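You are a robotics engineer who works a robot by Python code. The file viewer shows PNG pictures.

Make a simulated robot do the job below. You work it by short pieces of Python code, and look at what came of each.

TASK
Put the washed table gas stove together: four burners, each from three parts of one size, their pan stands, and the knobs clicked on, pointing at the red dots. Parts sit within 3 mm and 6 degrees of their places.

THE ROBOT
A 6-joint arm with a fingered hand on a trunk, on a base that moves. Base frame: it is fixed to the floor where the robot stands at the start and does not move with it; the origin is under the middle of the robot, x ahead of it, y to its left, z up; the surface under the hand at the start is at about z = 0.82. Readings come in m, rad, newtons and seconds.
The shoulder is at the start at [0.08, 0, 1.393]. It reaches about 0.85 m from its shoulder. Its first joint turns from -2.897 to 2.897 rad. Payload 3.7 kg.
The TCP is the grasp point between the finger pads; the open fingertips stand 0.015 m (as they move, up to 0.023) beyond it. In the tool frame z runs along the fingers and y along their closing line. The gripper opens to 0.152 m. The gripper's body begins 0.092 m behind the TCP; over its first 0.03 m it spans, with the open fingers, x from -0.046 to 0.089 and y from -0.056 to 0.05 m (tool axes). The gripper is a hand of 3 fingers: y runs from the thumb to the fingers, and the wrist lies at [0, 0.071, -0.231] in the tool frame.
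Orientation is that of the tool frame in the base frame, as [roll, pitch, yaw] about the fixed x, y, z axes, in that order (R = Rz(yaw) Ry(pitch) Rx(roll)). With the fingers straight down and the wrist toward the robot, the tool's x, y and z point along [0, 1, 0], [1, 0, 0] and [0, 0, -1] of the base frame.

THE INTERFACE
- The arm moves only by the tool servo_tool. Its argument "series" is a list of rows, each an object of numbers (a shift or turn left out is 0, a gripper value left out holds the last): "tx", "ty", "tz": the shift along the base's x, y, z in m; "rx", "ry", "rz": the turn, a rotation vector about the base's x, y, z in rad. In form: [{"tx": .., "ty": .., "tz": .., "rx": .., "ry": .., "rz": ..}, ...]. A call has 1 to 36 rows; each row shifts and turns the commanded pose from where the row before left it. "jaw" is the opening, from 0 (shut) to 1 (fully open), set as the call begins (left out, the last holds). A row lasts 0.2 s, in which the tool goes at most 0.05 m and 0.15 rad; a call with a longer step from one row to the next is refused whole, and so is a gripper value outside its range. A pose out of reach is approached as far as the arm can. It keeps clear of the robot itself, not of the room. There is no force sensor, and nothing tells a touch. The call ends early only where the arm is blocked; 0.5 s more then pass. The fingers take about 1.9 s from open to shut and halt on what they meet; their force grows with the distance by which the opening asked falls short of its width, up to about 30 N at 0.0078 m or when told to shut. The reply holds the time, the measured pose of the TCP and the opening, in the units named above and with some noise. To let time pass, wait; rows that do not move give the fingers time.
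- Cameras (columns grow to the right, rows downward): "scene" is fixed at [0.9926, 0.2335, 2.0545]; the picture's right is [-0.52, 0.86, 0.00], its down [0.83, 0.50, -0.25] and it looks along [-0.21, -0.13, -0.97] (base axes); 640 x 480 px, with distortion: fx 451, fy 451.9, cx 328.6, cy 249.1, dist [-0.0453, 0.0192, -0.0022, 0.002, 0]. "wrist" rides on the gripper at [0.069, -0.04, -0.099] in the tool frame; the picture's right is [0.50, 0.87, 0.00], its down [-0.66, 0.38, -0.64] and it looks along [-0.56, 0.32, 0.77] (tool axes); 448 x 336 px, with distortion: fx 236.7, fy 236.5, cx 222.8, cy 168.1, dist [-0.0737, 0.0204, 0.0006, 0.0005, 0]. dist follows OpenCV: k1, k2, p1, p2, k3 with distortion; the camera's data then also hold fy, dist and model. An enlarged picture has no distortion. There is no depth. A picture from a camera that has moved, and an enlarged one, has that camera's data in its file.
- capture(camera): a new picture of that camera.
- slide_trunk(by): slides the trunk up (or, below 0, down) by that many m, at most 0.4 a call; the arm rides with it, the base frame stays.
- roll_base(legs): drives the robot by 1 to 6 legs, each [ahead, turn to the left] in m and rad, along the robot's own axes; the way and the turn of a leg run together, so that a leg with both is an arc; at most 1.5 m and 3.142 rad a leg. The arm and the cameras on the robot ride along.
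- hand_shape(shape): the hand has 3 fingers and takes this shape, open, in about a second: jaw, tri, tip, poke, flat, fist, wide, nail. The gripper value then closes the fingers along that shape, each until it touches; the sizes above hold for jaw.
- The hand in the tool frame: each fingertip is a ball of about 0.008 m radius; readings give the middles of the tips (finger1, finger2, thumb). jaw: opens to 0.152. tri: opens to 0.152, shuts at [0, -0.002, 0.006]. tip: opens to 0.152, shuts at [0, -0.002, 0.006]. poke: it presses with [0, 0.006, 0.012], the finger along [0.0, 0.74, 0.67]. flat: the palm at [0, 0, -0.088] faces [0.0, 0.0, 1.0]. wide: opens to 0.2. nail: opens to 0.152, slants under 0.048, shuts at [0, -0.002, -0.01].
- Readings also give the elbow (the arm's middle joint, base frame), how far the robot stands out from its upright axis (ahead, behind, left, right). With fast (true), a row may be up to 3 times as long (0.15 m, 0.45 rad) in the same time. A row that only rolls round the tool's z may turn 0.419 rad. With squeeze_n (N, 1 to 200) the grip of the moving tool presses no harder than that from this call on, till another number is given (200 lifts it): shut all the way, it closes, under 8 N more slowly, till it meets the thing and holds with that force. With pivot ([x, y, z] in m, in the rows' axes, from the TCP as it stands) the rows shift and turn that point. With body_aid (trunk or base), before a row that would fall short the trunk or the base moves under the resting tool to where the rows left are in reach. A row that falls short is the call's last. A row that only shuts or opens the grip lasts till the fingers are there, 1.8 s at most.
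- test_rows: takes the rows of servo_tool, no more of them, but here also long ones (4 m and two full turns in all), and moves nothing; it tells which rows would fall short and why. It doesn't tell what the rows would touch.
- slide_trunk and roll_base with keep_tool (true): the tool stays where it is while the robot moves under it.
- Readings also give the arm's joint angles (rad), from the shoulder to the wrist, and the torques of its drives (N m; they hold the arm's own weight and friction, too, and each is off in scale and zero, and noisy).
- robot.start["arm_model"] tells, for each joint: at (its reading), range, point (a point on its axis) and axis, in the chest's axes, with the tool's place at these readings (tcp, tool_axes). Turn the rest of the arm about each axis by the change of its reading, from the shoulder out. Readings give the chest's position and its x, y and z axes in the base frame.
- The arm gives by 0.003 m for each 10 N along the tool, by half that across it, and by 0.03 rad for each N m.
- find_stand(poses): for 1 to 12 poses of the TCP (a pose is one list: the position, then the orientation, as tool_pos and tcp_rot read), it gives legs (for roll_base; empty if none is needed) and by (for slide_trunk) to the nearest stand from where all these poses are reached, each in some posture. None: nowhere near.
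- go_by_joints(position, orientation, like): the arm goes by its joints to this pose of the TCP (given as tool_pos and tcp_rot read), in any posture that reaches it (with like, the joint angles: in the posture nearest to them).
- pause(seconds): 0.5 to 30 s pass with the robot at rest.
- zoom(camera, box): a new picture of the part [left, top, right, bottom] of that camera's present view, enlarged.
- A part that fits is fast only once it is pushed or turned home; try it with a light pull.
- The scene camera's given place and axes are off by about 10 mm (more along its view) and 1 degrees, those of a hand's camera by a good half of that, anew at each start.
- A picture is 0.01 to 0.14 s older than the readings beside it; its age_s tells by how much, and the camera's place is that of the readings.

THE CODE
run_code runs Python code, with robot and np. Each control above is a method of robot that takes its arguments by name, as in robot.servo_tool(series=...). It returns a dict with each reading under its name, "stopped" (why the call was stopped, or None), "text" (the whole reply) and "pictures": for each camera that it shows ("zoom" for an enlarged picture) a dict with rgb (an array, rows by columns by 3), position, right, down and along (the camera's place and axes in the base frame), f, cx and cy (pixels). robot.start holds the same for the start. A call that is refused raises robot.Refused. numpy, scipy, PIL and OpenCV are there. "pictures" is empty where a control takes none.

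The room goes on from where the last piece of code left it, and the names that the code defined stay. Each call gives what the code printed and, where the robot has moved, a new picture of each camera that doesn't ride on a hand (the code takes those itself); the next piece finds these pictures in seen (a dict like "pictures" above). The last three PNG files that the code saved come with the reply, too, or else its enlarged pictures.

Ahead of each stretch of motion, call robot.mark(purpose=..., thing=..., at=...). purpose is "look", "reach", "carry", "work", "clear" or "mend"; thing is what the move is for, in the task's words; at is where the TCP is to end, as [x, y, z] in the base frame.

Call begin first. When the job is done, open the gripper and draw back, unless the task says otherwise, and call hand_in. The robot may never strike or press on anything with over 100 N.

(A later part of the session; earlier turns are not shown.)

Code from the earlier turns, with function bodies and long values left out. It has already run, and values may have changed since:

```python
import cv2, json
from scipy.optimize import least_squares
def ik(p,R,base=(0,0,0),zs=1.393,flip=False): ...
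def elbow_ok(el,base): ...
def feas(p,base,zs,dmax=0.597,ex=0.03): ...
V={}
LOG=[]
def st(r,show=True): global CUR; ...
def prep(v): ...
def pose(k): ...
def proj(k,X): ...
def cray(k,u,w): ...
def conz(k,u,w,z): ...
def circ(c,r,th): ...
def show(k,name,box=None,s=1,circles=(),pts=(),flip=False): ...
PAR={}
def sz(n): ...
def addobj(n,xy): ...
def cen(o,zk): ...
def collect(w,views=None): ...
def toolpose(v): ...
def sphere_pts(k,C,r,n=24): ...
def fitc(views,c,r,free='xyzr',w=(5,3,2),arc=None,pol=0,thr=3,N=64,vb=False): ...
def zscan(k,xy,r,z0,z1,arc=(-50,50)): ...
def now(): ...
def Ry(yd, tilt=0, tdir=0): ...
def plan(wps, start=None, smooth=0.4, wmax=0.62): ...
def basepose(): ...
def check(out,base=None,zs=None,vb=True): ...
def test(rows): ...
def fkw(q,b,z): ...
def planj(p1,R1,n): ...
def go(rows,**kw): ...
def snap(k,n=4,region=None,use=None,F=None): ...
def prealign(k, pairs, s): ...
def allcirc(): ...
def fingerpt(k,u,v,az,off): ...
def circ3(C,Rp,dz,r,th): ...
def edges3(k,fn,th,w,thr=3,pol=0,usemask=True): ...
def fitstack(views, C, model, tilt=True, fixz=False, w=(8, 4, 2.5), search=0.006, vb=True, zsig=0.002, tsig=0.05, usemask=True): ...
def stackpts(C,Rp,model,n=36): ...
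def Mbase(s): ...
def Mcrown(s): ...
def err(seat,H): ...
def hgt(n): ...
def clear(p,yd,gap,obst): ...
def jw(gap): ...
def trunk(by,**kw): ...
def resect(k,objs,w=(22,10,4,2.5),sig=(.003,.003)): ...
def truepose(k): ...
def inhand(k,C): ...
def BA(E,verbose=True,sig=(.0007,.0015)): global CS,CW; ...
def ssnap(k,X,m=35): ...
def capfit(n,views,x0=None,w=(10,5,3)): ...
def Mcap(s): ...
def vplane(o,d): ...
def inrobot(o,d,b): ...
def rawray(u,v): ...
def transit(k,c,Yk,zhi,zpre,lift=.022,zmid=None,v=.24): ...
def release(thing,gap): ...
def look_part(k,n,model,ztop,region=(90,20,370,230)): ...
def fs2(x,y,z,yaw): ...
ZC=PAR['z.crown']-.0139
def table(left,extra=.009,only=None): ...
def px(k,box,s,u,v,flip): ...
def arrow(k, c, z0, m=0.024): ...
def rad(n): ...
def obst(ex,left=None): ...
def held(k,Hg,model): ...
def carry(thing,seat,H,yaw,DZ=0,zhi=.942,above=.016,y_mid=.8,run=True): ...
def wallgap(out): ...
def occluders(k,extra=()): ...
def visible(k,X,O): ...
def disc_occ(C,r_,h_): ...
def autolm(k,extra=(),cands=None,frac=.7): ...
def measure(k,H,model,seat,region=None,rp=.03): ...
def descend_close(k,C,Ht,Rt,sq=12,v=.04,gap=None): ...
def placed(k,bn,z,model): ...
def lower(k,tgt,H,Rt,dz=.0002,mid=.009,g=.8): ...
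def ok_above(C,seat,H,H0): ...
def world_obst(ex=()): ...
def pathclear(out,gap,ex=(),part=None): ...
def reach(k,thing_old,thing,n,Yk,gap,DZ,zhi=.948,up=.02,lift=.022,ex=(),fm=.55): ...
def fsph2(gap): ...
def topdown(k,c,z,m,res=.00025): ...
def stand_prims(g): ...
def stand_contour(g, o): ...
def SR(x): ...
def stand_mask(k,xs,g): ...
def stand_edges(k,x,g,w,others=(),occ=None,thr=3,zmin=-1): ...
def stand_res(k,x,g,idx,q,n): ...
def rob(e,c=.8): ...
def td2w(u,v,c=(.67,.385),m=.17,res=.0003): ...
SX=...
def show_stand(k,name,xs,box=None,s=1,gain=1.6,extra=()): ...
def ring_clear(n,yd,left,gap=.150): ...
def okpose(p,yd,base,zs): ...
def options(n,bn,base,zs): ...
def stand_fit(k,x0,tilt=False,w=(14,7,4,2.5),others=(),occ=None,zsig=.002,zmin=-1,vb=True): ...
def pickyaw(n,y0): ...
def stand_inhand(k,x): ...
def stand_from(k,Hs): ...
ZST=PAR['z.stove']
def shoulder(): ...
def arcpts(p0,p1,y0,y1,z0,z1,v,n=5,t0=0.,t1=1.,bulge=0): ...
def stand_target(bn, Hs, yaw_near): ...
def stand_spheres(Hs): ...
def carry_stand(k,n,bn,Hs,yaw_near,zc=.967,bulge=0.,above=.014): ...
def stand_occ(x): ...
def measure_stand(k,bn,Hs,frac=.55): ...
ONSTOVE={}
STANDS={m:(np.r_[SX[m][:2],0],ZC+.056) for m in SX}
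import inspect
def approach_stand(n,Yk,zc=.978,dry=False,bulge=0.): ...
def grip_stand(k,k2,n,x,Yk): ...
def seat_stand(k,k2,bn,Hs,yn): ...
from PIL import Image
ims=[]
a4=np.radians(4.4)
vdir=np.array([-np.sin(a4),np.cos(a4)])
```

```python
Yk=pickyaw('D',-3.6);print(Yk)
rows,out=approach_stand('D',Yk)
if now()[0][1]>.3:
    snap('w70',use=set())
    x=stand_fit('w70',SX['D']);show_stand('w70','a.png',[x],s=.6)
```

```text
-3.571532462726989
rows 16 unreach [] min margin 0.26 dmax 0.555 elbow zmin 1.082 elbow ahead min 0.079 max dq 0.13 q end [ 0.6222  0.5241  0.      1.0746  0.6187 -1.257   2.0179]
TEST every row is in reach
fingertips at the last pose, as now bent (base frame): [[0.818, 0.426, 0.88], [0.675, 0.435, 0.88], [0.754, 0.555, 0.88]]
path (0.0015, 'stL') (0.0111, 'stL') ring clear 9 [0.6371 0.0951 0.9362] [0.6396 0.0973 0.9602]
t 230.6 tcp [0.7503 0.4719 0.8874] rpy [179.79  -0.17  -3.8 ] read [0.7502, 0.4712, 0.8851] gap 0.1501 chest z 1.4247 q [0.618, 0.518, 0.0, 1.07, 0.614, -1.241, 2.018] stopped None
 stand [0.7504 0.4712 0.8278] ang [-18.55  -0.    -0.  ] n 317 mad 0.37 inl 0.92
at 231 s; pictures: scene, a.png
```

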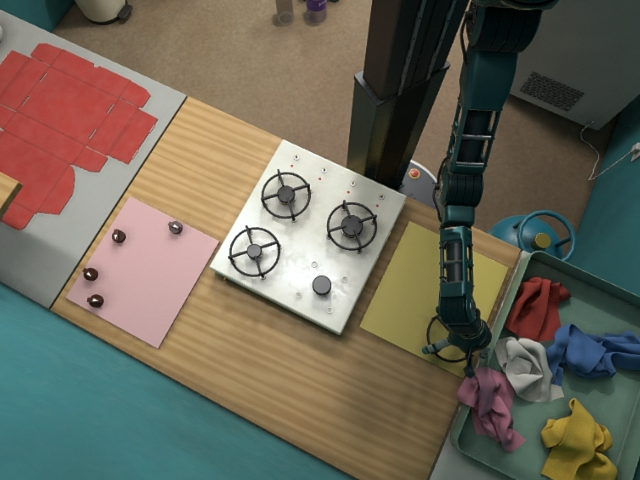

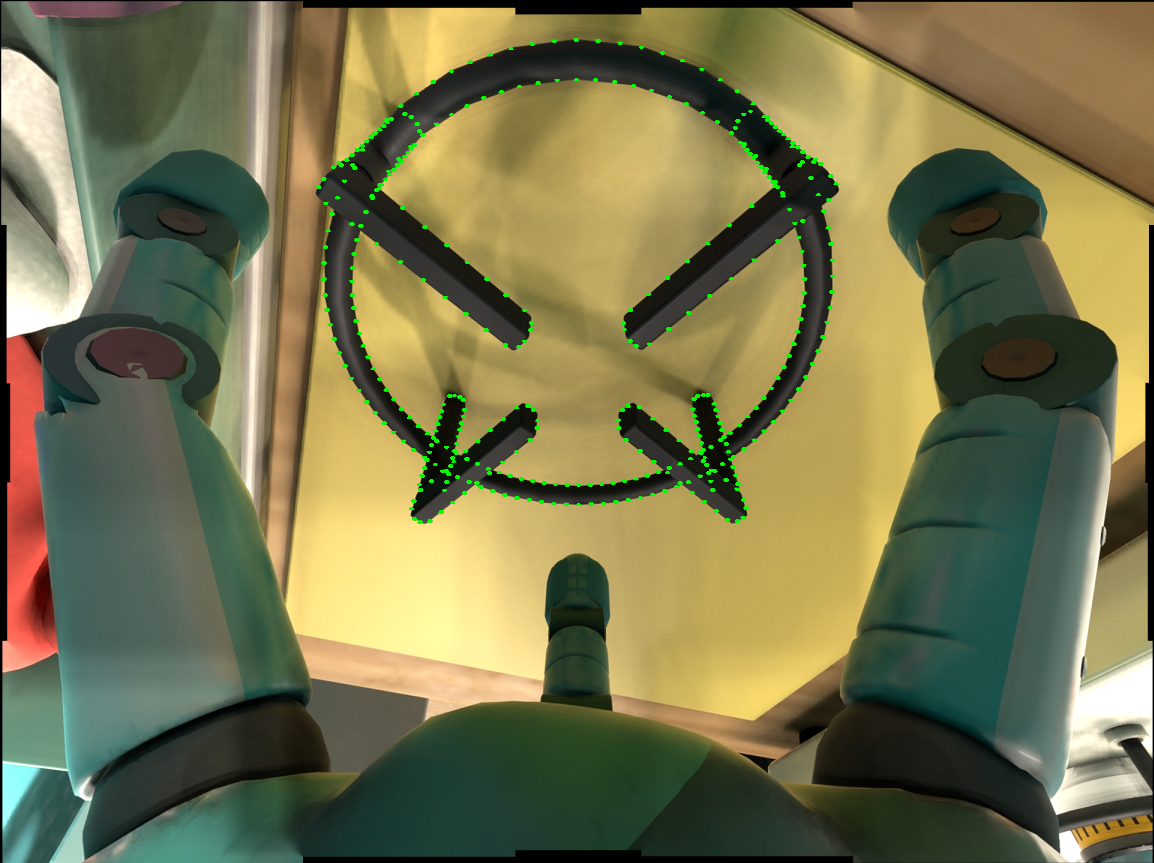

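```python
x,Hs=grip_stand('w70','w71','D',x,Yk)
print(stand_target('M2',Hs,-25.6))
if np.linalg.norm(Hs[0]-[0,0,.0313])<.003 and abs(Hs[1][2,2])>.9995:
    ok=carry_stand('w71','D','M2',Hs,-25.6)
    if ok:
        STANDS.pop('D');SX.pop('D')
        x,Hs,er=measure_stand('w72','M2',Hs)
```

```text
rows 5 unreach [] min margin 0.76 dmax 0.572 elbow zmin 1.147 elbow ahead min 0.243 max dq 0.04 q end [ 0.6237  0.5446  0.      0.9253  0.6483 -1.1541  1.9349]
t 231.8 tcp [0.7501 0.4706 0.8588] rpy [-179.79    0.11   -3.3 ] read [0.7495, 0.4708, 0.8579] gap 0.1501 chest z 1.4247 q [0.625, 0.545, 0.0, 0.911, 0.658, -1.145, 1.92] stopped None
[0.25, 16.28, 0.88, 5.85, 0.76, 0.29, 0.03]
t 233.4 tcp [0.7511 0.4714 0.8582] rpy [-179.65   -0.05   -3.33] read [0.7498, 0.471, 0.858] gap 0.1298 chest z 1.4247 q [0.625, 0.541, 0.0, 0.915, 0.661, -1.145, 1.918] stopped None
[[0.0616, 0.0357, 0.0064], [-0.0637, 0.0355, 0.0051], [-0.0007, -0.0743, 0.0068]] [0.63, 16.21, 0.8, 6.15, 0.87, 0.23, 0.01]
 stand [0.7509 0.4719 0.8277] ang [-18.82  -0.13   0.12] n 268 mad 0.33 inl 0.85
(array([-0.0003, -0.0003,  0.0306]), array([[ 0.9636,  0.2672,  0.0027],
       [ 0.2672, -0.9636, -0.0085],
       [ 0.0003,  0.0089, -1.    ]]))
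(array([0.8183, 0.108 , 0.9084]), array([[ 0.9057, -0.4239,  0.006 ],
       [-0.424 , -0.9057,  0.0065],
       [ 0.0027, -0.0085, -1.    ]]), -25.08471484803089)
rows 17 unreach [] min margin 0.33 dmax 0.573 elbow zmin 1.146 elbow ahead min 0.114 max dq 0.10 q end [ 1.4108  0.563   0.      1.1314  0.6997 -1.5816  1.7451]
TEST every row is in reach
fingertips at the last pose, as now bent (base frame): [[0.857, 0.049, 0.915], [0.744, 0.102, 0.916], [0.848, 0.175, 0.915]]
path (0.0076, 'stove') yaw -25.08471484803089
t 237.3 tcp [0.8184 0.1077 0.9213] rpy [-179.91   -0.03  -25.13] read [0.8171, 0.1092, 0.9216] gap 0.1292 chest z 1.4247 q [1.41, 0.557, 0.0, 1.133, 0.695, -1.576, 1.744] stopped None
 landmarks ['Lc', 'Ld', 'M2a', 'M2b']
 resect shift mm [0.24 0.31 0.44] rot mrad [ 0.51 -0.63 -0.43] n 132 mad 0.22
 stand [0.8186 0.1086 0.8909] ang [-40.72  -0.5    0.54] n 265 mad 0.41 inl 0.84
 in hand [-0.0003 -0.0003  0.0308] feet-socket mm
 [[ 0.26 -0.14 13.02]
 [ 0.52 -0.12 12.28]
 [ 0.43  0.11 13.21]
 [ 0.21  0.1  13.94]]
at 237 s; pictures: scene, a.png
```

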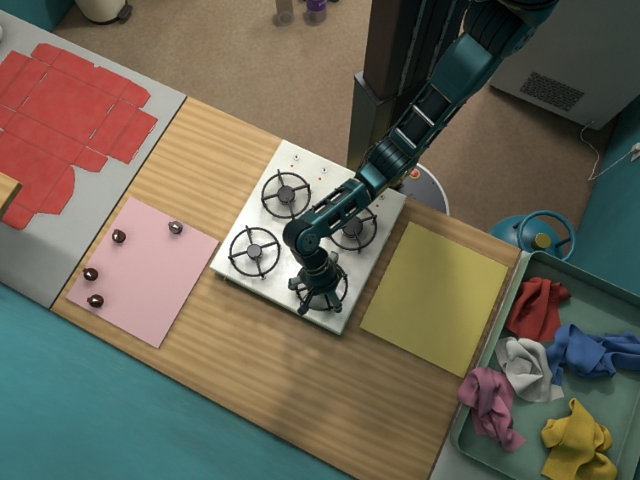

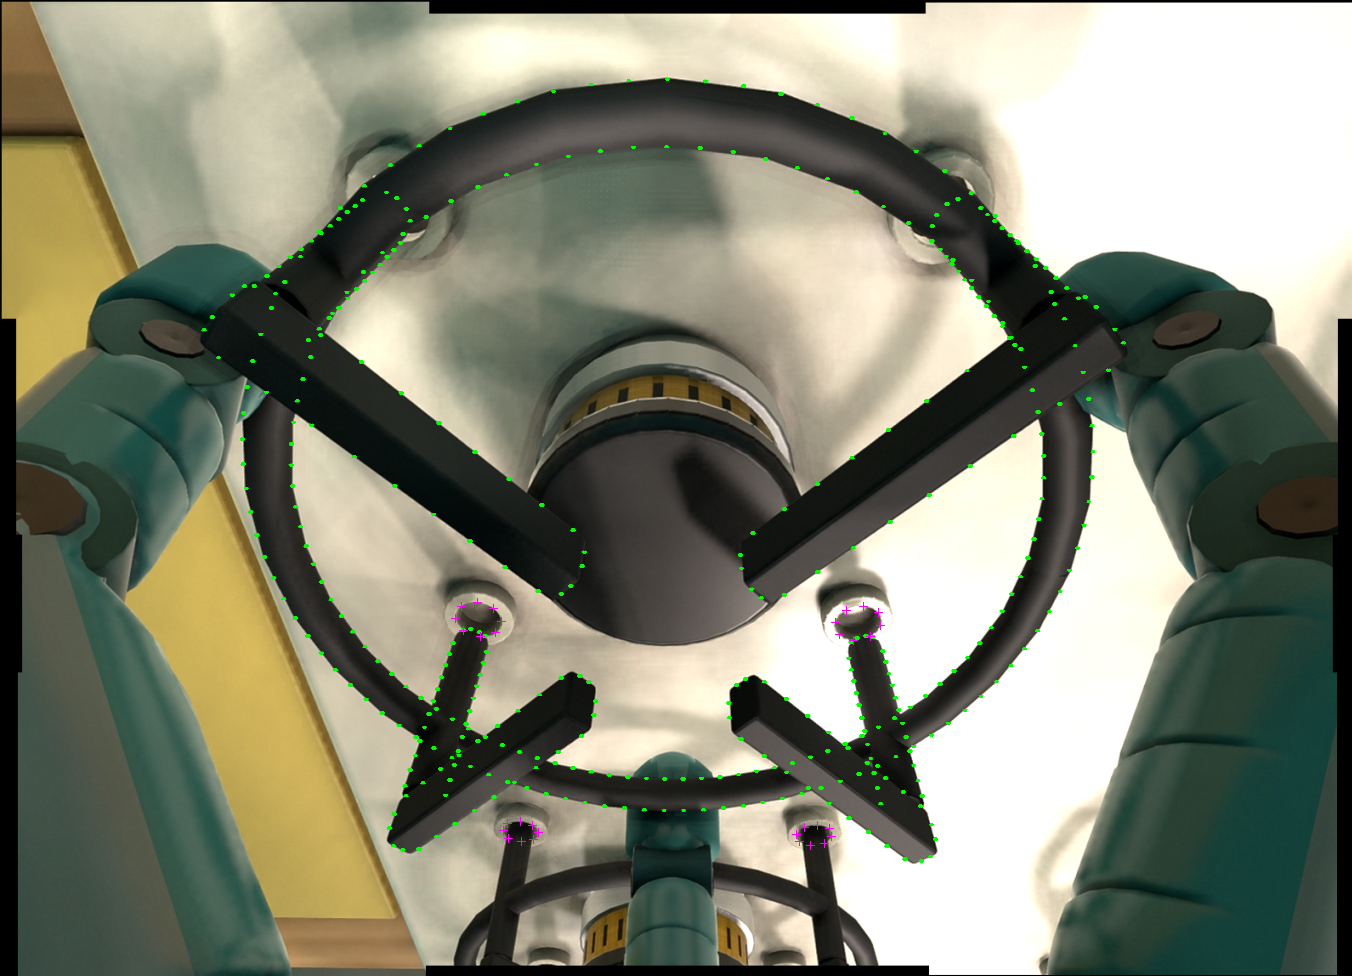

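```python
x,Hs2,er=seat_stand('w72','w73','M2',Hs,-25.1)
```

```text
[0.8181 0.1079 0.9086] -25.011072815425333
t 238.6 tcp [0.8168 0.108  0.9099] rpy [-179.35   -0.38  -25.2 ] read [0.8149, 0.1083, 0.9096] gap 0.1293 chest z 1.4247 q [1.414, 0.552, 0.0, 1.098, 0.702, -1.543, 1.712] stopped None
[0.61, 18.25, 0.85, 6.39, 1.09, 0.23, 0.03]
 landmarks ['Lc', 'Ld', 'M2a', 'M2b']
 resect shift mm [ 1.06 -0.05  0.47] rot mrad [-0.6   0.1   0.22] n 131 mad 0.23
 stand [0.818  0.1086 0.8796] ang [-40.77  -0.2   -0.03] n 262 mad 0.41 inl 0.83
 in hand [-0.0003 -0.0004  0.0308] feet-socket mm
 [[-0.35 -0.22  1.97]
 [-0.02 -0.2   1.65]
 [-0.12  0.09  1.63]
 [-0.41  0.08  1.95]]
at 239 s; pictures: scene, a.png
```

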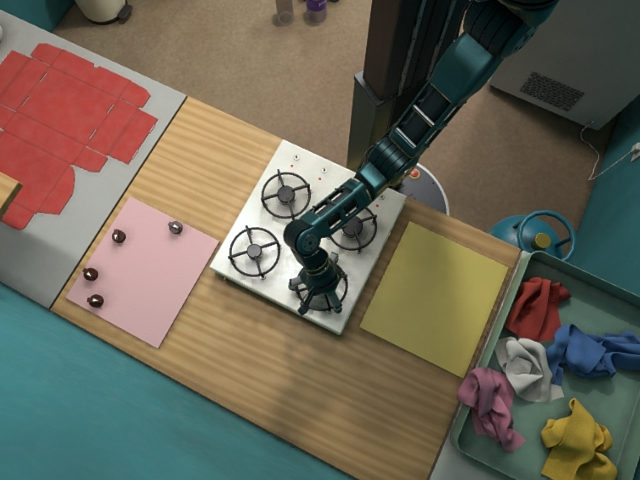

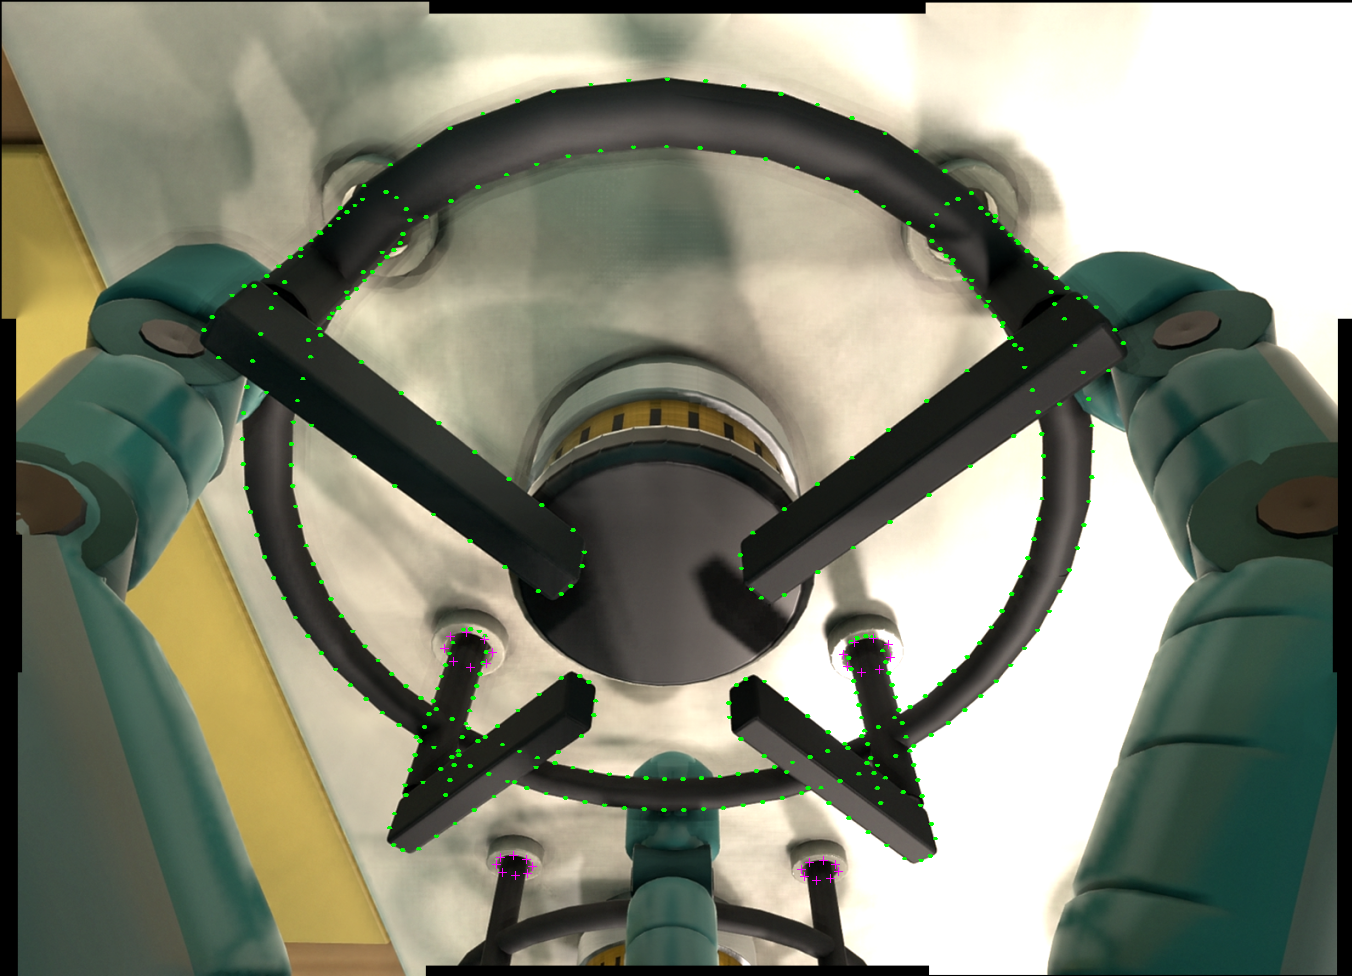

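```python
release('pan stand',.149)
ONSTOVE['M2']=x.copy();STANDS['M2']=(cen('M2',0),0.934)
SP0={'sp1':(0.534,-0.149),'sp2':(0.527,-0.06),'sp3':(0.520,0.03),'sp4':(0.513,0.119)}
tiles={}
for n,c in SP0.items():
    L_=[]
    for k in V:
        if k[0]!='w' and k!='s0': continue
        o,Rc=pose(k);X=np.r_[c,ZST+.008];d=(X-o)@Rc
        if d[2]<.05: continue
        q=proj(k,X);h,w=V[k]['rgb'].shape[:2];m=V[k]['f']*.02/np.linalg.norm(d)
        if m<q[0]<w-m and m<q[1]<h-m: L_.append((k,round(float(np.linalg.norm(d)),3),q,m))
    print(n,[(a,b) for a,b,_,_ in L_])
    T=[]
    for k,d,q,m in L_:
        im=cv2.resize(V[k]['rgb'][int(q[1]-m):int(q[1]+m),int(q[0]-m):int(q[0]+m)],(150,150),interpolation=cv2.INTER_CUBIC).copy();cv2.putText(im,n+' '+k,(2,12),0,.45,(255,0,255),1);T.append(im)
    tiles[n]=T
allT=[t for n in tiles for t in tiles[n]]
while len(allT)%10: allT.append(np.zeros((150,150,3),np.uint8))
Image.fromarray(np.vstack([np.hstack(allT[i:i+10]) for i in range(0,len(allT),10)])).save('a.png')
```

```text
t 239.9 tcp [0.8169 0.1079 0.9098] rpy [-179.35   -0.42  -25.21] read [0.8152, 0.1082, 0.9095] gap 0.1499 chest z 1.4247 q [1.414, 0.552, 0.0, 1.094, 0.702, -1.541, 1.71] stopped None
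sp1 [('s0', 1.321), ('w0', 0.652), ('w1', 0.407), ('w6', 0.254), ('w21', 0.428)]
sp2 [('s0', 1.301), ('w0', 0.571), ('w1', 0.345), ('w6', 0.249), ('w21', 0.382), ('w59', 0.235), ('w60', 0.226), ('w61', 0.226)]
sp3 [('s0', 1.286), ('w0', 0.492), ('w1', 0.295), ('w6', 0.275), ('w21', 0.353), ('w47', 0.266), ('w51', 0.269), ('w52', 0.261), ('w59', 0.297), ('w60', 0.29), ('w61', 0.29), ('w68', 0.243), ('w69', 0.234)]
sp4 [('s0', 1.278), ('w0', 0.418), ('w1', 0.268), ('w21', 0.346), ('w35', 0.239), ('w36', 0.232), ('w47', 0.249), ('w48', 0.239), ('w51', 0.252), ('w52', 0.244), ('w68', 0.254), ('w69', 0.245)]
at 240 s; pictures: scene, a.png
```

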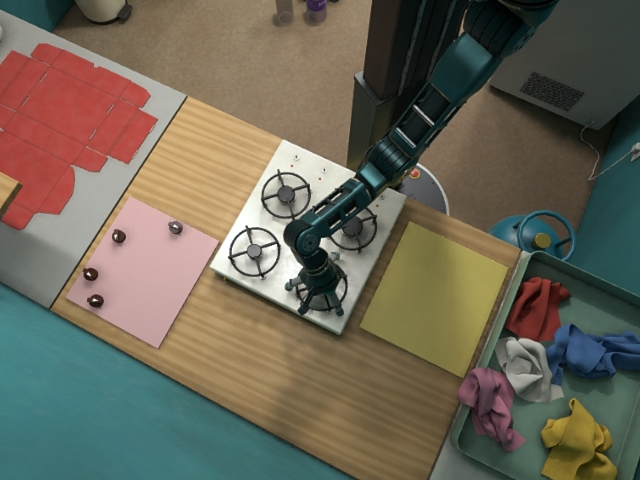

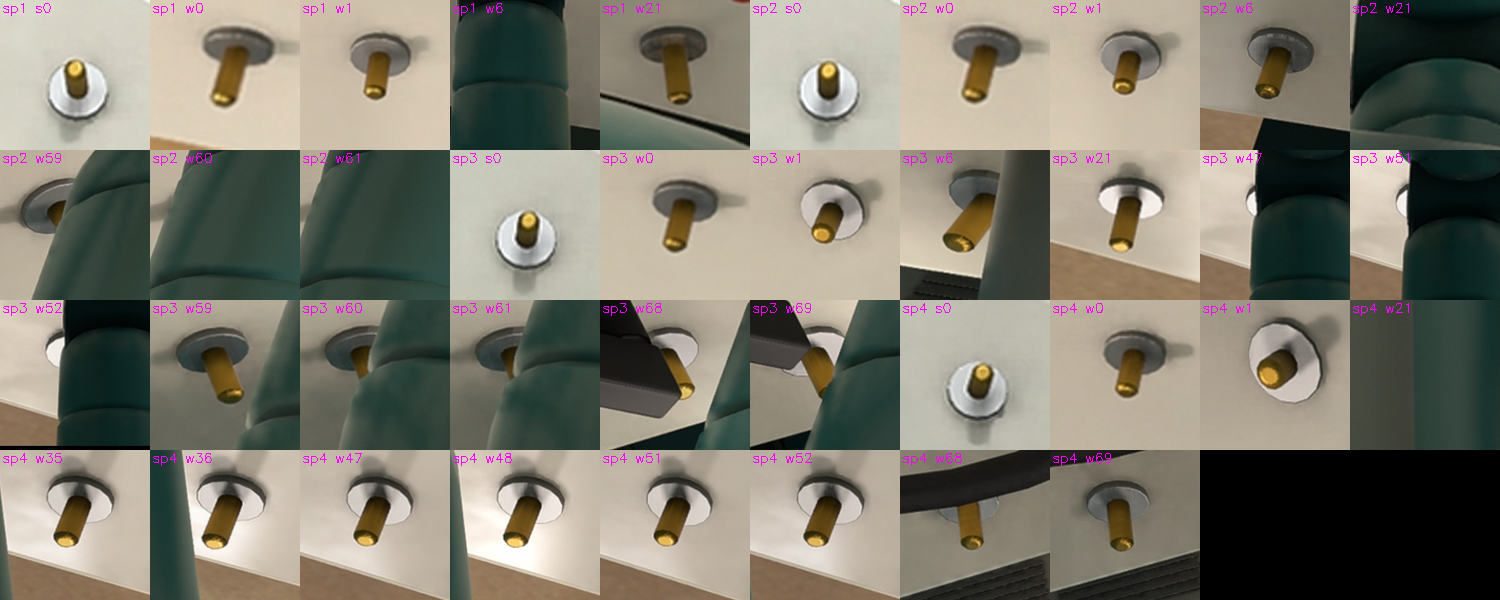

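```python
from scipy.spatial import ConvexHull
from scipy.ndimage import map_coordinates, gaussian_filter
def sil(k,c,prof,N=40):
    # outline of a convex solid of revolution: returns index (profile row, angle) of the hull points, and normals
    th=np.arange(N)*2*np.pi/N;X=np.vstack([circ(np.r_[c[:2],z_],r_,th) for r_,z_ in prof]);q=proj(k,X);h=ConvexHull(q).vertices
    out_=[]
    for a,b in zip(h,np.roll(h,-1)):
        L_=np.linalg.norm(q[b]-q[a]);t=(q[b]-q[a])/L_;n_=np.array([t[1],-t[0]])
        for s_ in (np.arange(max(1,int(L_/2.5)))+.5)/max(1,int(L_/2.5)): out_.append((a,b,s_,*n_))
    return np.array(out_)
def silpts(k,c,prof,S,N=40):
    th=np.arange(N)*2*np.pi/N;X=np.vstack([circ(np.r_[c[:2],z_],r_,th) for r_,z_ in prof]);a,b=S[:,0].astype(int),S[:,1].astype(int)
    P3=X[a]*(1-S[:,2:3])+X[b]*S[:,2:3];return proj(k,P3),P3
def find_edge(k,p,n,w,chan=None,thr=4):
    v=prep(V[k]);s=np.arange(-w-.5,w+.51,.25);Q=p[:,None]+n[:,None]*s[None,:,None]
    I=np.stack([map_coordinates(v['g'][...,i],[Q[...,1],Q[...,0]],order=1) for i in range(3)],-1);D=I[:,4:]-I[:,:-4];s=s[2:-2]
    G_=np.linalg.norm(D,axis=-1)/1.73 if chan is None else np.clip(D@np.array(chan),0,None)
    j=G_.argmax(1);g=G_.max(1);ok=(j>0)&(j<len(s)-1)&(g>thr)
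    Gw=np.clip(G_-0.6*g[:,None],0,None)*(abs(s[None]-s[j][:,None])<1.6);ss=(Gw*s).sum(1)/np.maximum(Gw.sum(1),1e-9)
    return p+n*ss[:,None],ok
SPV={'sp1':['w0','w1','w21','s0'],'sp2':['w0','w1','w6','s0'],'sp3':['w0','w1','w21','w59','s0'],'sp4':['w0','w1','w35','w36','w47','w48','w51','w52','w69','s0']}
u4=np.array([np.cos(a4),np.sin(a4)])
def sprof(y): return [(y[8],ZST+.002),(y[8],y[9]-y[10]),(y[8]-y[10],y[9])]
y=np.r_[np.concatenate([cen('d%d'%i,0)[:2]-.028*u4 for i in (1,2,3,4)]),.003,ZST+.017,.001]
for ww in (10,5,3,2):
    E=[]
    for i,n in enumerate(SPV):
        for k in SPV[n]:
            S=sil(k,y[2*i:2*i+2],sprof(y));p,P3=silpts(k,y[2*i:2*i+2],sprof(y),S);q,ok=find_edge(k,p,S[:,3:],ww*(.5 if k=='s0' else 1),chan=(0,0,1),thr=2);ok&=P3[:,2]>ZST+.004
            E.append((i,k,S[ok],q[ok]))
    def rs(y): return rob(np.concatenate([((silpts(k,y[2*i:2*i+2],sprof(y),S)[0]-q)*S[:,3:]).sum(1) for i,k,S,q in E]),.8 if ww<5 else 3)
    s=least_squares(rs,y,x_scale=.001);y=s.x;print(ww,y[:8].round(5),(y[8]*1000).round(2),((y[9]-ZST)*1000).round(2),(y[10]*1000).round(2),np.median(abs(s.fun))*2)
for i in range(4): d=cen('d%d'%(i+1),0)[:2]-y[2*i:2*i+2];print(np.linalg.norm(d),np.degrees(np.arctan2(d[1],d[0])))
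T=[]
for i,k,S,q in E:
    X=np.r_[y[2*i:2*i+2],ZST+.008];c=proj(k,X);m=V[k]['f']*.016/np.linalg.norm(X-pose(k)[0]);x0,y0=int(c[0]-m),int(c[1]-m);mm=int(2*m)
    im=cv2.resize(V[k]['rgb'][y0:y0+mm,x0:x0+mm],(250,250),interpolation=cv2.INTER_CUBIC).copy()
    for p in list(silpts(k,y[2*i:2*i+2],sprof(y),S)[0])+list(proj(k,circ(np.r_[y[2*i:2*i+2],ZST+.002],.008,np.arange(16)*np.pi/8))): p=(p-[x0,y0]+.5)*250/mm-.5;cv2.circle(im,(int(p[0]*16),int(p[1]*16)),14,(0,255,0),-1,cv2.LINE_AA,4)
    cv2.putText(im,k,(2,12),0,.45,(255,0,255),1);T.append(im)
while len(T)%6: T.append(np.zeros((250,250,3),np.uint8))
Image.fromarray(np.vstack([np.hstack(T[i:i+6]) for i in range(0,len(T),6)])).save('a.png');YSP=y.copy()
```

```text
10 [ 0.5342 -0.1489  0.5272 -0.0592  0.5204  0.0306  0.5134  0.1202] 2.79 14.89 2.4 0.5142991272045052
5 [ 0.5343 -0.149   0.5273 -0.0592  0.5204  0.0305  0.5134  0.1202] 2.88 13.8 1.12 0.1937695073168127
3 [ 0.5343 -0.149   0.5273 -0.0592  0.5204  0.0305  0.5134  0.1202] 2.87 13.85 1.06 0.19231359893133904
2 [ 0.5343 -0.149   0.5273 -0.0592  0.5204  0.0305  0.5134  0.1202] 2.87 13.84 1.04 0.18759565022554012
0.028054536571105394 4.315919945015265
0.02804930892126833 4.357787060941015
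0.02801476988941171 4.378502933188993
0.0280384852457403 4.3833920684607195
at 240 s; pictures: a.png
```

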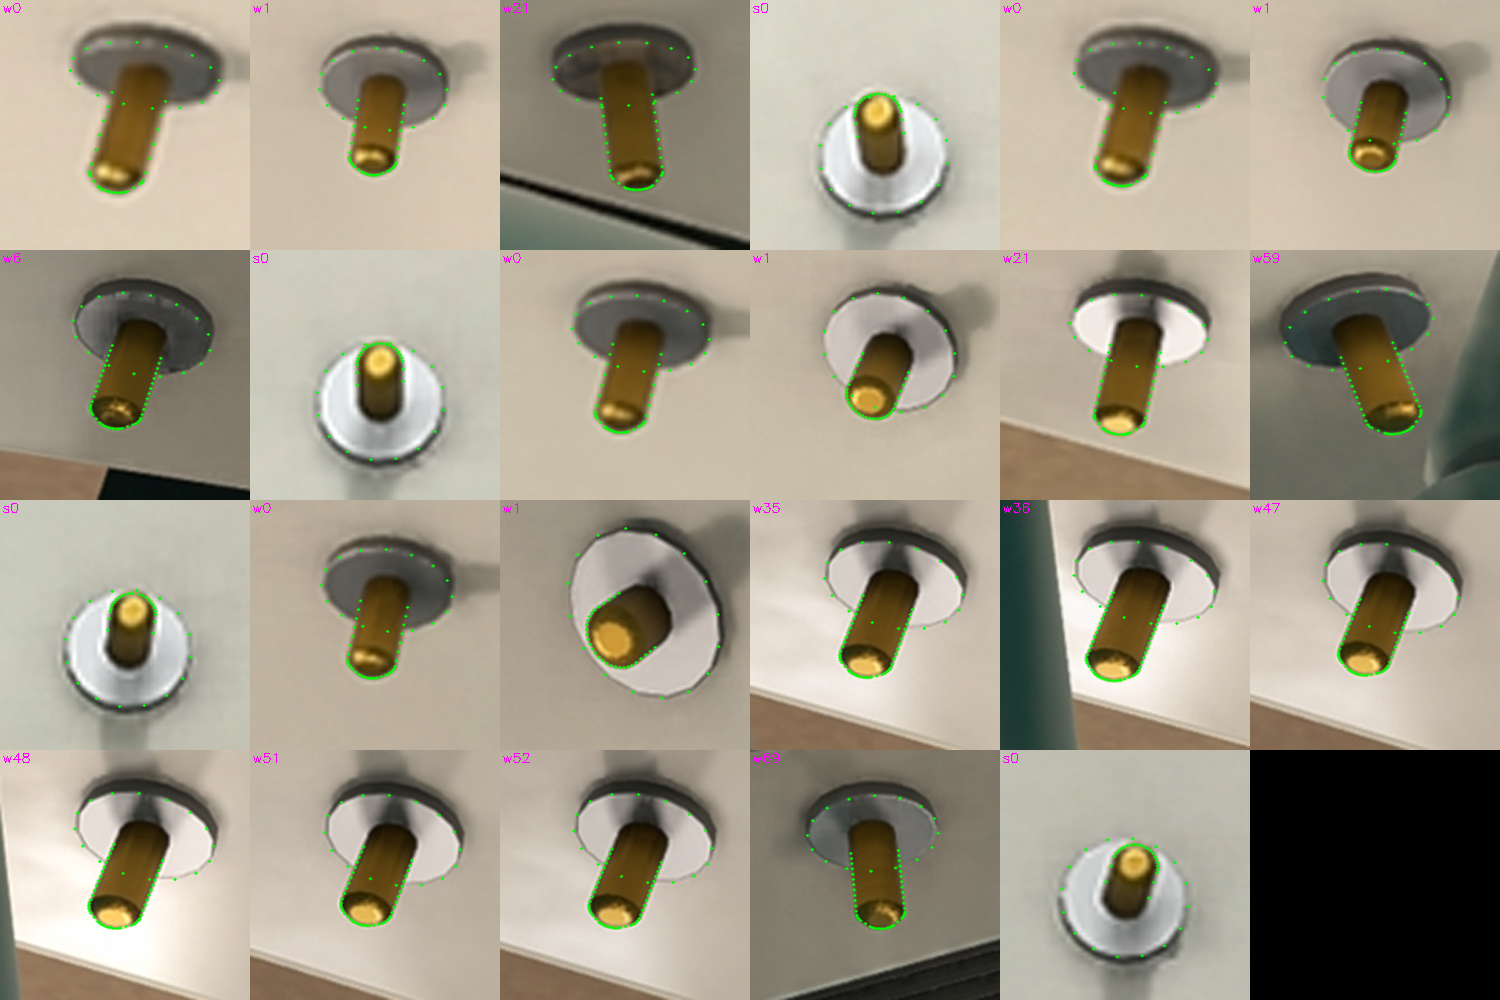

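```python
for i,n in enumerate(SPV): PAR[n+'.x'],PAR[n+'.y']=YSP[2*i:2*i+2]
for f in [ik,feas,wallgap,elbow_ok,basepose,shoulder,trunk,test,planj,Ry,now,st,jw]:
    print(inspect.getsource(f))
print(robot.start['arm_model'])
print(LOG[-1]['text'])
```

```text
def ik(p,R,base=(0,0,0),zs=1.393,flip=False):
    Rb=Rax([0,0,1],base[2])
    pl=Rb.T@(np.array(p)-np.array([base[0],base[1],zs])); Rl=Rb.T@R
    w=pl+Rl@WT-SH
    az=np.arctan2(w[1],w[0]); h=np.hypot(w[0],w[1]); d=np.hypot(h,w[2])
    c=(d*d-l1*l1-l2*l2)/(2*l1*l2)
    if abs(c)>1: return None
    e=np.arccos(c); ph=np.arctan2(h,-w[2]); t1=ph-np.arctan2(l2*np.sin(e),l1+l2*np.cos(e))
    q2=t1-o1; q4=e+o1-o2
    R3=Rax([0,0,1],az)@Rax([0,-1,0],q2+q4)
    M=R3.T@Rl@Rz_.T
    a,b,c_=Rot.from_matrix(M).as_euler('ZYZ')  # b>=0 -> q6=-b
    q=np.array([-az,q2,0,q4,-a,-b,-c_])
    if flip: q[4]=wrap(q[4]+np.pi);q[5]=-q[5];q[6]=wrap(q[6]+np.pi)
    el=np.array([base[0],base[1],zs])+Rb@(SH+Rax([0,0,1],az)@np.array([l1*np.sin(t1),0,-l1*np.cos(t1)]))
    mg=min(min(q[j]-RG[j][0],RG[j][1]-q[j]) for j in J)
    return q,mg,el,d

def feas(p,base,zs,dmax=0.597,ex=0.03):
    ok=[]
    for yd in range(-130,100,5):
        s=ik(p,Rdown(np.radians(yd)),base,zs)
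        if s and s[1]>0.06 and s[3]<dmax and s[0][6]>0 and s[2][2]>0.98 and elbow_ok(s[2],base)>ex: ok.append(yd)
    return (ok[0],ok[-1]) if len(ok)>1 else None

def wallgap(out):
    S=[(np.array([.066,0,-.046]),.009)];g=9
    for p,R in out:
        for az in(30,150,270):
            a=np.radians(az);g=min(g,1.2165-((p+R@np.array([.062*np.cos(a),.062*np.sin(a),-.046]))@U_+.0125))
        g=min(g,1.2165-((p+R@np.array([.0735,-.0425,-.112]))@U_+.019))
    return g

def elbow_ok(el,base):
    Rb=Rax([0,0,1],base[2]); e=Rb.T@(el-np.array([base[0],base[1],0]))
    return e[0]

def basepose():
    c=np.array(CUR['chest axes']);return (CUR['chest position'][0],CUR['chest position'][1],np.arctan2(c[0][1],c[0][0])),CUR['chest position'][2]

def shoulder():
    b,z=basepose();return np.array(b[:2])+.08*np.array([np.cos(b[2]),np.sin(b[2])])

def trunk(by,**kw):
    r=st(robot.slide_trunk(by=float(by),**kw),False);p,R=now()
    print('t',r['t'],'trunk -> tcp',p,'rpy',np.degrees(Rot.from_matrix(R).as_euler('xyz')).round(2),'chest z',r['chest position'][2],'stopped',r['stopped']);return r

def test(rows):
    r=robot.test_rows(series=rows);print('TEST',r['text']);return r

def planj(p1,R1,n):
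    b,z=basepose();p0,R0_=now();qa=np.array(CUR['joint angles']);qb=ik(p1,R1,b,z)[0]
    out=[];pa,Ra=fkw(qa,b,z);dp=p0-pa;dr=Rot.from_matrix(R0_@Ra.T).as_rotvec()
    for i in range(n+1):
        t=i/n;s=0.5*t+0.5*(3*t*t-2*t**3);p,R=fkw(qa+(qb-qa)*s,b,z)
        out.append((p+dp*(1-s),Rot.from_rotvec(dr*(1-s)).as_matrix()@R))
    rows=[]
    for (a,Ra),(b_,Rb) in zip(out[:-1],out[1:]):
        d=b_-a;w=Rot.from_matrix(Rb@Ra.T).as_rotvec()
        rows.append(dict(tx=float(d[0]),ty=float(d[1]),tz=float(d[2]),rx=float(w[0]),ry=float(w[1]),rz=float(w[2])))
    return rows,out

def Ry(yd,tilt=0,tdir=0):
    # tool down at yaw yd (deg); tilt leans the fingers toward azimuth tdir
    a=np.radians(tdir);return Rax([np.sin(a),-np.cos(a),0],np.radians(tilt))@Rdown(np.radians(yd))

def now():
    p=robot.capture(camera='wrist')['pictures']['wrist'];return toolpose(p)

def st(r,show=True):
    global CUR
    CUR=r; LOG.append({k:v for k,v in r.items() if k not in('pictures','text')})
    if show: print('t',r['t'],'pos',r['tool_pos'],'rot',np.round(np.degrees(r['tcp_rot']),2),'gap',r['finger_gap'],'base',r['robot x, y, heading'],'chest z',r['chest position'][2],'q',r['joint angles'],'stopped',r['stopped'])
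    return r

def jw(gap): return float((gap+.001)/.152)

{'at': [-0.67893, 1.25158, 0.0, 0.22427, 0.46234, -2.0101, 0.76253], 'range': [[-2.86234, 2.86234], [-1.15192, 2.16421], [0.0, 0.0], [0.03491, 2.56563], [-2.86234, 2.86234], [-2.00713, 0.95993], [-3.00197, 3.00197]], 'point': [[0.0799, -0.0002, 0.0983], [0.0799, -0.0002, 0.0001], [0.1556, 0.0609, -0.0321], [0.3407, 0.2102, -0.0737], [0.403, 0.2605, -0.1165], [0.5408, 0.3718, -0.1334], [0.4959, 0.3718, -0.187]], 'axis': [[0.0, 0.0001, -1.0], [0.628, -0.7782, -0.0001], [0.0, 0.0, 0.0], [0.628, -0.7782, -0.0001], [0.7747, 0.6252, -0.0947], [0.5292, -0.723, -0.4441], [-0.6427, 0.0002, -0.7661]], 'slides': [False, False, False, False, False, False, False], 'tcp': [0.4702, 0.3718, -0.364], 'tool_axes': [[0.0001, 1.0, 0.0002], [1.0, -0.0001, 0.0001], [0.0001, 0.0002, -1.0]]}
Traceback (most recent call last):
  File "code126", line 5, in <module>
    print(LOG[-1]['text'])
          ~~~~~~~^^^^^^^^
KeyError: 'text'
at 240 s; pictures: none, as the robot has not moved
```

```python
def yawsets(p,base,zs,dmax=.597,mg=.07,ex=.03,ez=1.0,step=3):
    ok=[]
    for yd in range(-180,180,step):
        s=ik(p,Ry(yd),base,zs)
        if s and s[1]>mg and s[3]<dmax and s[2][2]>ez and elbow_ok(s[2],base)>ex: ok.append((s[0][6],yd))
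    ok.sort(reverse=True);R_=[]
    for q7,yd in ok:
        if R_ and (yd-R_[-1][1])%360==step: R_[-1][1]=yd;R_[-1][3]=round(q7,1)
        else: R_.append([yd,yd,round(q7,1),round(q7,1)])
    return ' '.join('[%d..%d q7 %.1f..%.1f]'%tuple(r) for r in R_)
for bx in (.456,.40,.34,.28,.22,.16):
    base=(bx,-.225+(bx-.456)*.03,.03);print('== base',base)
    for n in ['n1','n2','n3','n4']:
        for zs in (1.14,1.2,1.28,1.36,1.42,1.48):
            s=yawsets(cen(n,ZC+.02),base,zs)
            if s: print('  ',n,zs,s)
    for n in SPV:
        for zs in (1.36,1.42,1.48):
            s=yawsets(cen(n,ZST+.03),base,zs)
            if s: print('  ',n,zs,s)
print(CUR['text'])
```

```text
== base (0.456, -0.225, 0.03)
   n1 1.36 [-99..-18 q7 2.9..1.6] [159..-120 q7 -1.6..-2.9]
   n1 1.42 [-99..0 q7 2.9..1.2] [138..-120 q7 -1.1..-2.9]
   n1 1.48 [-102..-117 q7 2.9..-2.9]
   n2 1.28 [-99..-12 q7 2.8..1.3] [135..-138 q7 -1.3..-2.8]
   n2 1.36 [-108..-27 q7 2.9..1.3] [150..-129 q7 -1.4..-2.9]
   n2 1.42 [-111..-60 q7 2.9..1.7] [-180..-129 q7 -1.7..-2.9]
   n3 1.14 [-99..-63 q7 2.9..2.2] [-165..-129 q7 -2.2..-2.9]
   n3 1.2 [-102..-72 q7 2.9..2.3] [-153..-126 q7 -2.3..-2.9]
   n4 1.14 [-96..-96 q7 2.9..2.9] [-117..-117 q7 -2.9..-2.9]
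   sp1 1.42 [-51..-30 q7 -1.3..-1.5] [-6..0 q7 -1.8..-2.5]
   sp1 1.48 [-75..-30 q7 -1.0..-1.3] [-6..0 q7 -1.6..-2.5]
   sp2 1.42 [12..36 q7 2.8..2.2] [63..78 q7 1.8..1.6] [-72..-6 q7 -1.6..-2.8]
   sp2 1.48 [9..36 q7 2.9..2.1] [63..96 q7 1.7..1.3] [-90..-3 q7 -1.3..-2.9]
   sp3 1.36 [15..66 q7 2.9..2.1] [-60..-9 q7 -2.1..-2.9]
   sp3 1.42 [15..84 q7 2.9..1.7] [-78..-6 q7 -1.7..-2.9]
   sp3 1.48 [12..102 q7 2.9..1.3] [-93..-6 q7 -1.4..-2.9]
   sp4 1.36 [18..75 q7 2.9..2.0] [-69..-9 q7 -2.0..-2.9]
   sp4 1.42 [15..93 q7 2.9..1.6] [-84..-9 q7 -1.7..-2.9]
   sp4 1.48 [12..111 q7 2.9..1.2] [-102..-6 q7 -1.3..-2.9]
== base (0.4, -0.22668, 0.03)
   n1 1.36 [-96..-6 q7 2.9..1.4] [153..-117 q7 -1.4..-2.9]
   n1 1.42 [-96..27 q7 2.9..0.7] [120..-117 q7 -0.8..-2.9]
   n1 1.48 [-99..-6 q7 2.9..1.1] [153..-114 q7 -1.1..-2.9]
   n2 1.14 [-30..-30 q7 1.8..1.8]
   n2 1.2 [-57..-18 q7 2.2..1.5] [144..-174 q7 -1.4..-2.2]
   n2 1.28 [-105..-36 q7 2.9..1.6] [162..-129 q7 -1.6..-2.9]
   n2 1.36 [-105..-66 q7 2.9..2.0] [-165..-126 q7 -2.0..-2.9]
   sp1 1.42 [-99..-45 q7 -1.4..-2.4]
   sp1 1.48 [-117..-45 q7 -1.1..-2.3]
   sp2 1.42 [-93..-24 q7 -1.6..-2.9]
   sp2 1.48 [75..75 q7 1.3..1.3] [-108..-24 q7 -1.3..-2.8]
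   sp3 1.36 [3..54 q7 2.9..2.1] [-72..-21 q7 -2.1..-2.9]
   sp3 1.42 [0..72 q7 2.9..1.7] [-90..-18 q7 -1.7..-2.9]
   sp3 1.48 [0..87 q7 2.9..1.4] [-105..-18 q7 -1.4..-2.9]
   sp4 1.36 [9..66 q7 2.9..2.0] [-78..-18 q7 -2.0..-2.9]
   sp4 1.42 [6..84 q7 2.9..1.6] [-93..-18 q7 -1.7..-2.9]
   sp4 1.48 [3..102 q7 2.9..1.2] [-111..-15 q7 -1.3..-2.9]
== base (0.34, -0.22848000000000002, 0.03)
   n1 1.28 [-39..-15 q7 2.1..1.7] [165..-171 q7 -1.7..-2.0]
   n1 1.36 [-93..24 q7 2.9..0.8] [126..-117 q7 -0.8..-2.9]
   n1 1.42 [-96..-12 q7 2.9..1.3] [162..-114 q7 -1.2..-2.9]
   n1 1.48 [-96..-51 q7 2.9..1.7] [-159..-111 q7 -1.7..-2.9]
   n2 1.14 [-75..-51 q7 2.5..2.0] [-177..-153 q7 -2.0..-2.4]
   n2 1.2 [-102..-60 q7 2.9..2.1] [-168..-126 q7 -2.1..-2.9]
   n2 1.28 [-102..-84 q7 2.9..2.4] [-144..-123 q7 -2.4..-2.9]
   sp2 1.36 [-93..-75 q7 -2.1..-2.3]
   sp2 1.42 [-111..-57 q7 -1.7..-2.5]
   sp2 1.48 [51..60 q7 1.5..1.4] [-126..-57 q7 -1.3..-2.4]
   sp3 1.36 [-9..45 q7 2.9..2.1] [-87..-33 q7 -2.1..-2.9]
   sp3 1.42 [-12..60 q7 2.9..1.7] [-102..-33 q7 -1.7..-2.9]
   sp3 1.48 [-12..78 q7 2.9..1.3] [-120..-30 q7 -1.4..-2.9]
   sp4 1.36 [-3..57 q7 2.9..2.0] [-87..-27 q7 -2.0..-2.9]
   sp4 1.42 [-3..75 q7 2.9..1.6] [-105..-27 q7 -1.6..-2.9]
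   sp4 1.48 [-6..93 q7 2.9..1.2] [-123..-24 q7 -1.2..-2.9]
== base (0.28, -0.23028, 0.03)
   n1 1.2 [-18..-15 q7 1.8..1.8] [171..171 q7 -1.8..-1.8]
   n1 1.28 [-90..3 q7 2.9..1.3] [150..-114 q7 -1.2..-2.9]
   n1 1.36 [-93..-27 q7 2.9..1.6] [-180..-114 q7 -1.5..-2.9]
   n1 1.42 [-93..-57 q7 2.9..1.9] [-147..-111 q7 -2.0..-2.9]
   sp1 1.48 [-159..-150 q7 -1.3..-1.4]
   sp2 1.36 [-18..18 q7 2.6..2.1] [-108..-57 q7 -2.1..-2.9]
   sp2 1.42 [9..36 q7 2.1..1.7] [-123..-72 q7 -1.7..-2.5]
   sp2 1.48 [15..51 q7 1.8..1.4] [-141..-75 q7 -1.4..-2.3]
   sp3 1.36 [-18..36 q7 2.9..2.1] [-99..-45 q7 -2.1..-2.9]
   sp3 1.42 [-21..51 q7 2.9..1.7] [-117..-42 q7 -1.7..-2.9]
   sp3 1.48 [-21..69 q7 2.9..1.3] [-132..-42 q7 -1.3..-2.9]
   sp4 1.36 [-12..51 q7 2.9..2.0] [-99..-36 q7 -2.0..-2.9]
   sp4 1.42 [-12..69 q7 2.9..1.6] [-117..-36 q7 -1.6..-2.9]
   sp4 1.48 [-15..90 q7 2.9..1.1] [-138..-33 q7 -1.1..-2.9]
== base (0.22, -0.23208, 0.03)
   n1 1.14 [-36..-15 q7 2.1..1.7] [174..-168 q7 -1.7..-2.1]
   n1 1.2 [-72..-24 q7 2.6..1.7] [-180..-132 q7 -1.7..-2.6]
   n1 1.28 [-90..-42 q7 2.9..1.9] [-159..-111 q7 -1.9..-2.9]
   n1 1.36 [-93..-87 q7 2.9..2.7] [-114..-111 q7 -2.8..-2.9]
   sp1 1.36 [-45..-9 q7 2.6..2.1] [-135..-90 q7 -2.1..-2.8]
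   sp1 1.42 [-21..9 q7 2.1..1.7] [-150..-114 q7 -1.7..-2.2]
   sp1 1.48 [-15..27 q7 1.9..1.3] [-168..-120 q7 -1.4..-2.0]
   sp2 1.36 [-42..12 q7 2.9..2.1] [-120..-66 q7 -2.1..-2.9]
   sp2 1.42 [-42..30 q7 2.9..1.7] [-135..-63 q7 -1.7..-2.9]
   sp2 1.48 [-45..45 q7 2.9..1.4] [-153..-63 q7 -1.3..-2.9]
   sp3 1.36 [-27..30 q7 2.9..2.0] [-111..-54 q7 -2.0..-2.9]
   sp3 1.42 [-30..48 q7 2.9..1.7] [-129..-51 q7 -1.6..-2.9]
   sp3 1.48 [-30..66 q7 2.9..1.2] [-147..-51 q7 -1.2..-2.9]
   sp4 1.36 [-18..48 q7 2.9..1.9] [-111..-45 q7 -1.9..-2.9]
   sp4 1.42 [-21..66 q7 2.9..1.5] [-129..-42 q7 -1.5..-2.9]
   sp4 1.48 [-21..93 q7 2.9..0.9] [-156..-42 q7 -0.9..-2.9]
== base (0.16, -0.23388, 0.03)
   n1 1.14 [-87..-69 q7 2.9..2.5] [-132..-111 q7 -2.5..-2.9]
   n1 1.2 [-90..-87 q7 2.9..2.8] [-114..-111 q7 -2.8..-2.9]
   sp1 1.36 [-63..-6 q7 2.9..2.1] [-141..-87 q7 -2.1..-2.9]
   sp1 1.42 [-63..9 q7 2.9..1.7] [-159..-84 q7 -1.7..-2.9]
   sp1 1.48 [-66..27 q7 2.9..1.3] [-177..-84 q7 -1.3..-2.9]
   sp2 1.36 [-45..12 q7 2.9..2.0] [-129..-72 q7 -2.1..-2.9]
   sp2 1.42 [-48..27 q7 2.9..1.7] [-147..-69 q7 -1.7..-2.9]
   sp2 1.48 [-48..45 q7 2.9..1.3] [-165..-69 q7 -1.3..-2.9]
   sp3 1.36 [-33..30 q7 2.9..1.9] [-123..-60 q7 -2.0..-2.9]
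   sp3 1.42 [-36..45 q7 2.9..1.6] [-141..-57 q7 -1.6..-2.9]
   sp3 1.48 [-36..66 q7 2.9..1.1] [-162..-57 q7 -1.1..-2.9]
   sp4 1.36 [-24..48 q7 2.9..1.8] [-126..-51 q7 -1.7..-2.9]
   sp4 1.42 [-27..69 q7 2.9..1.3] [-144..-48 q7 -1.3..-2.9]
   sp4 1.48 [-27..84 q7 2.9..0.9] [-162..-48 q7 -0.8..-2.9]
t: 239.9
tool_pos: [0.8152, 0.1082, 0.9095]
tcp_rot: [-3.13, -0.007, -0.44]
finger_gap: 0.1499
shape: jaw
fingertips: [[0.0716, 0.0419, 0.0067], [-0.0716, 0.0421, 0.0062], [-0.0005, -0.083, 0.0063]]
joint angles: [1.414, 0.552, 0.0, 1.094, 0.702, -1.541, 1.71]
joint torques: [0.45, 15.78, 0.85, 5.34, 0.78, 0.2, 0.07]
elbow: [0.5354, 0.1253, 1.153]
joints allow a turn about the tool's z of: [1.047, -0.873]
trunk travel left (down, up): [-0.787, 0.053]
robot x, y, heading: [0.2992, 0.1183, 1.098]
stands out: [0.32, 0.268, 0.304, 0.56]
chest position: [0.2976, 0.1171, 1.4247]
chest axes: [[0.4542, 0.8909, 0.0], [-0.8909, 0.4542, 0.0002], [0.0002, -0.0001, 1.0]]
at 240 s; pictures: none, as the robot has not moved
```

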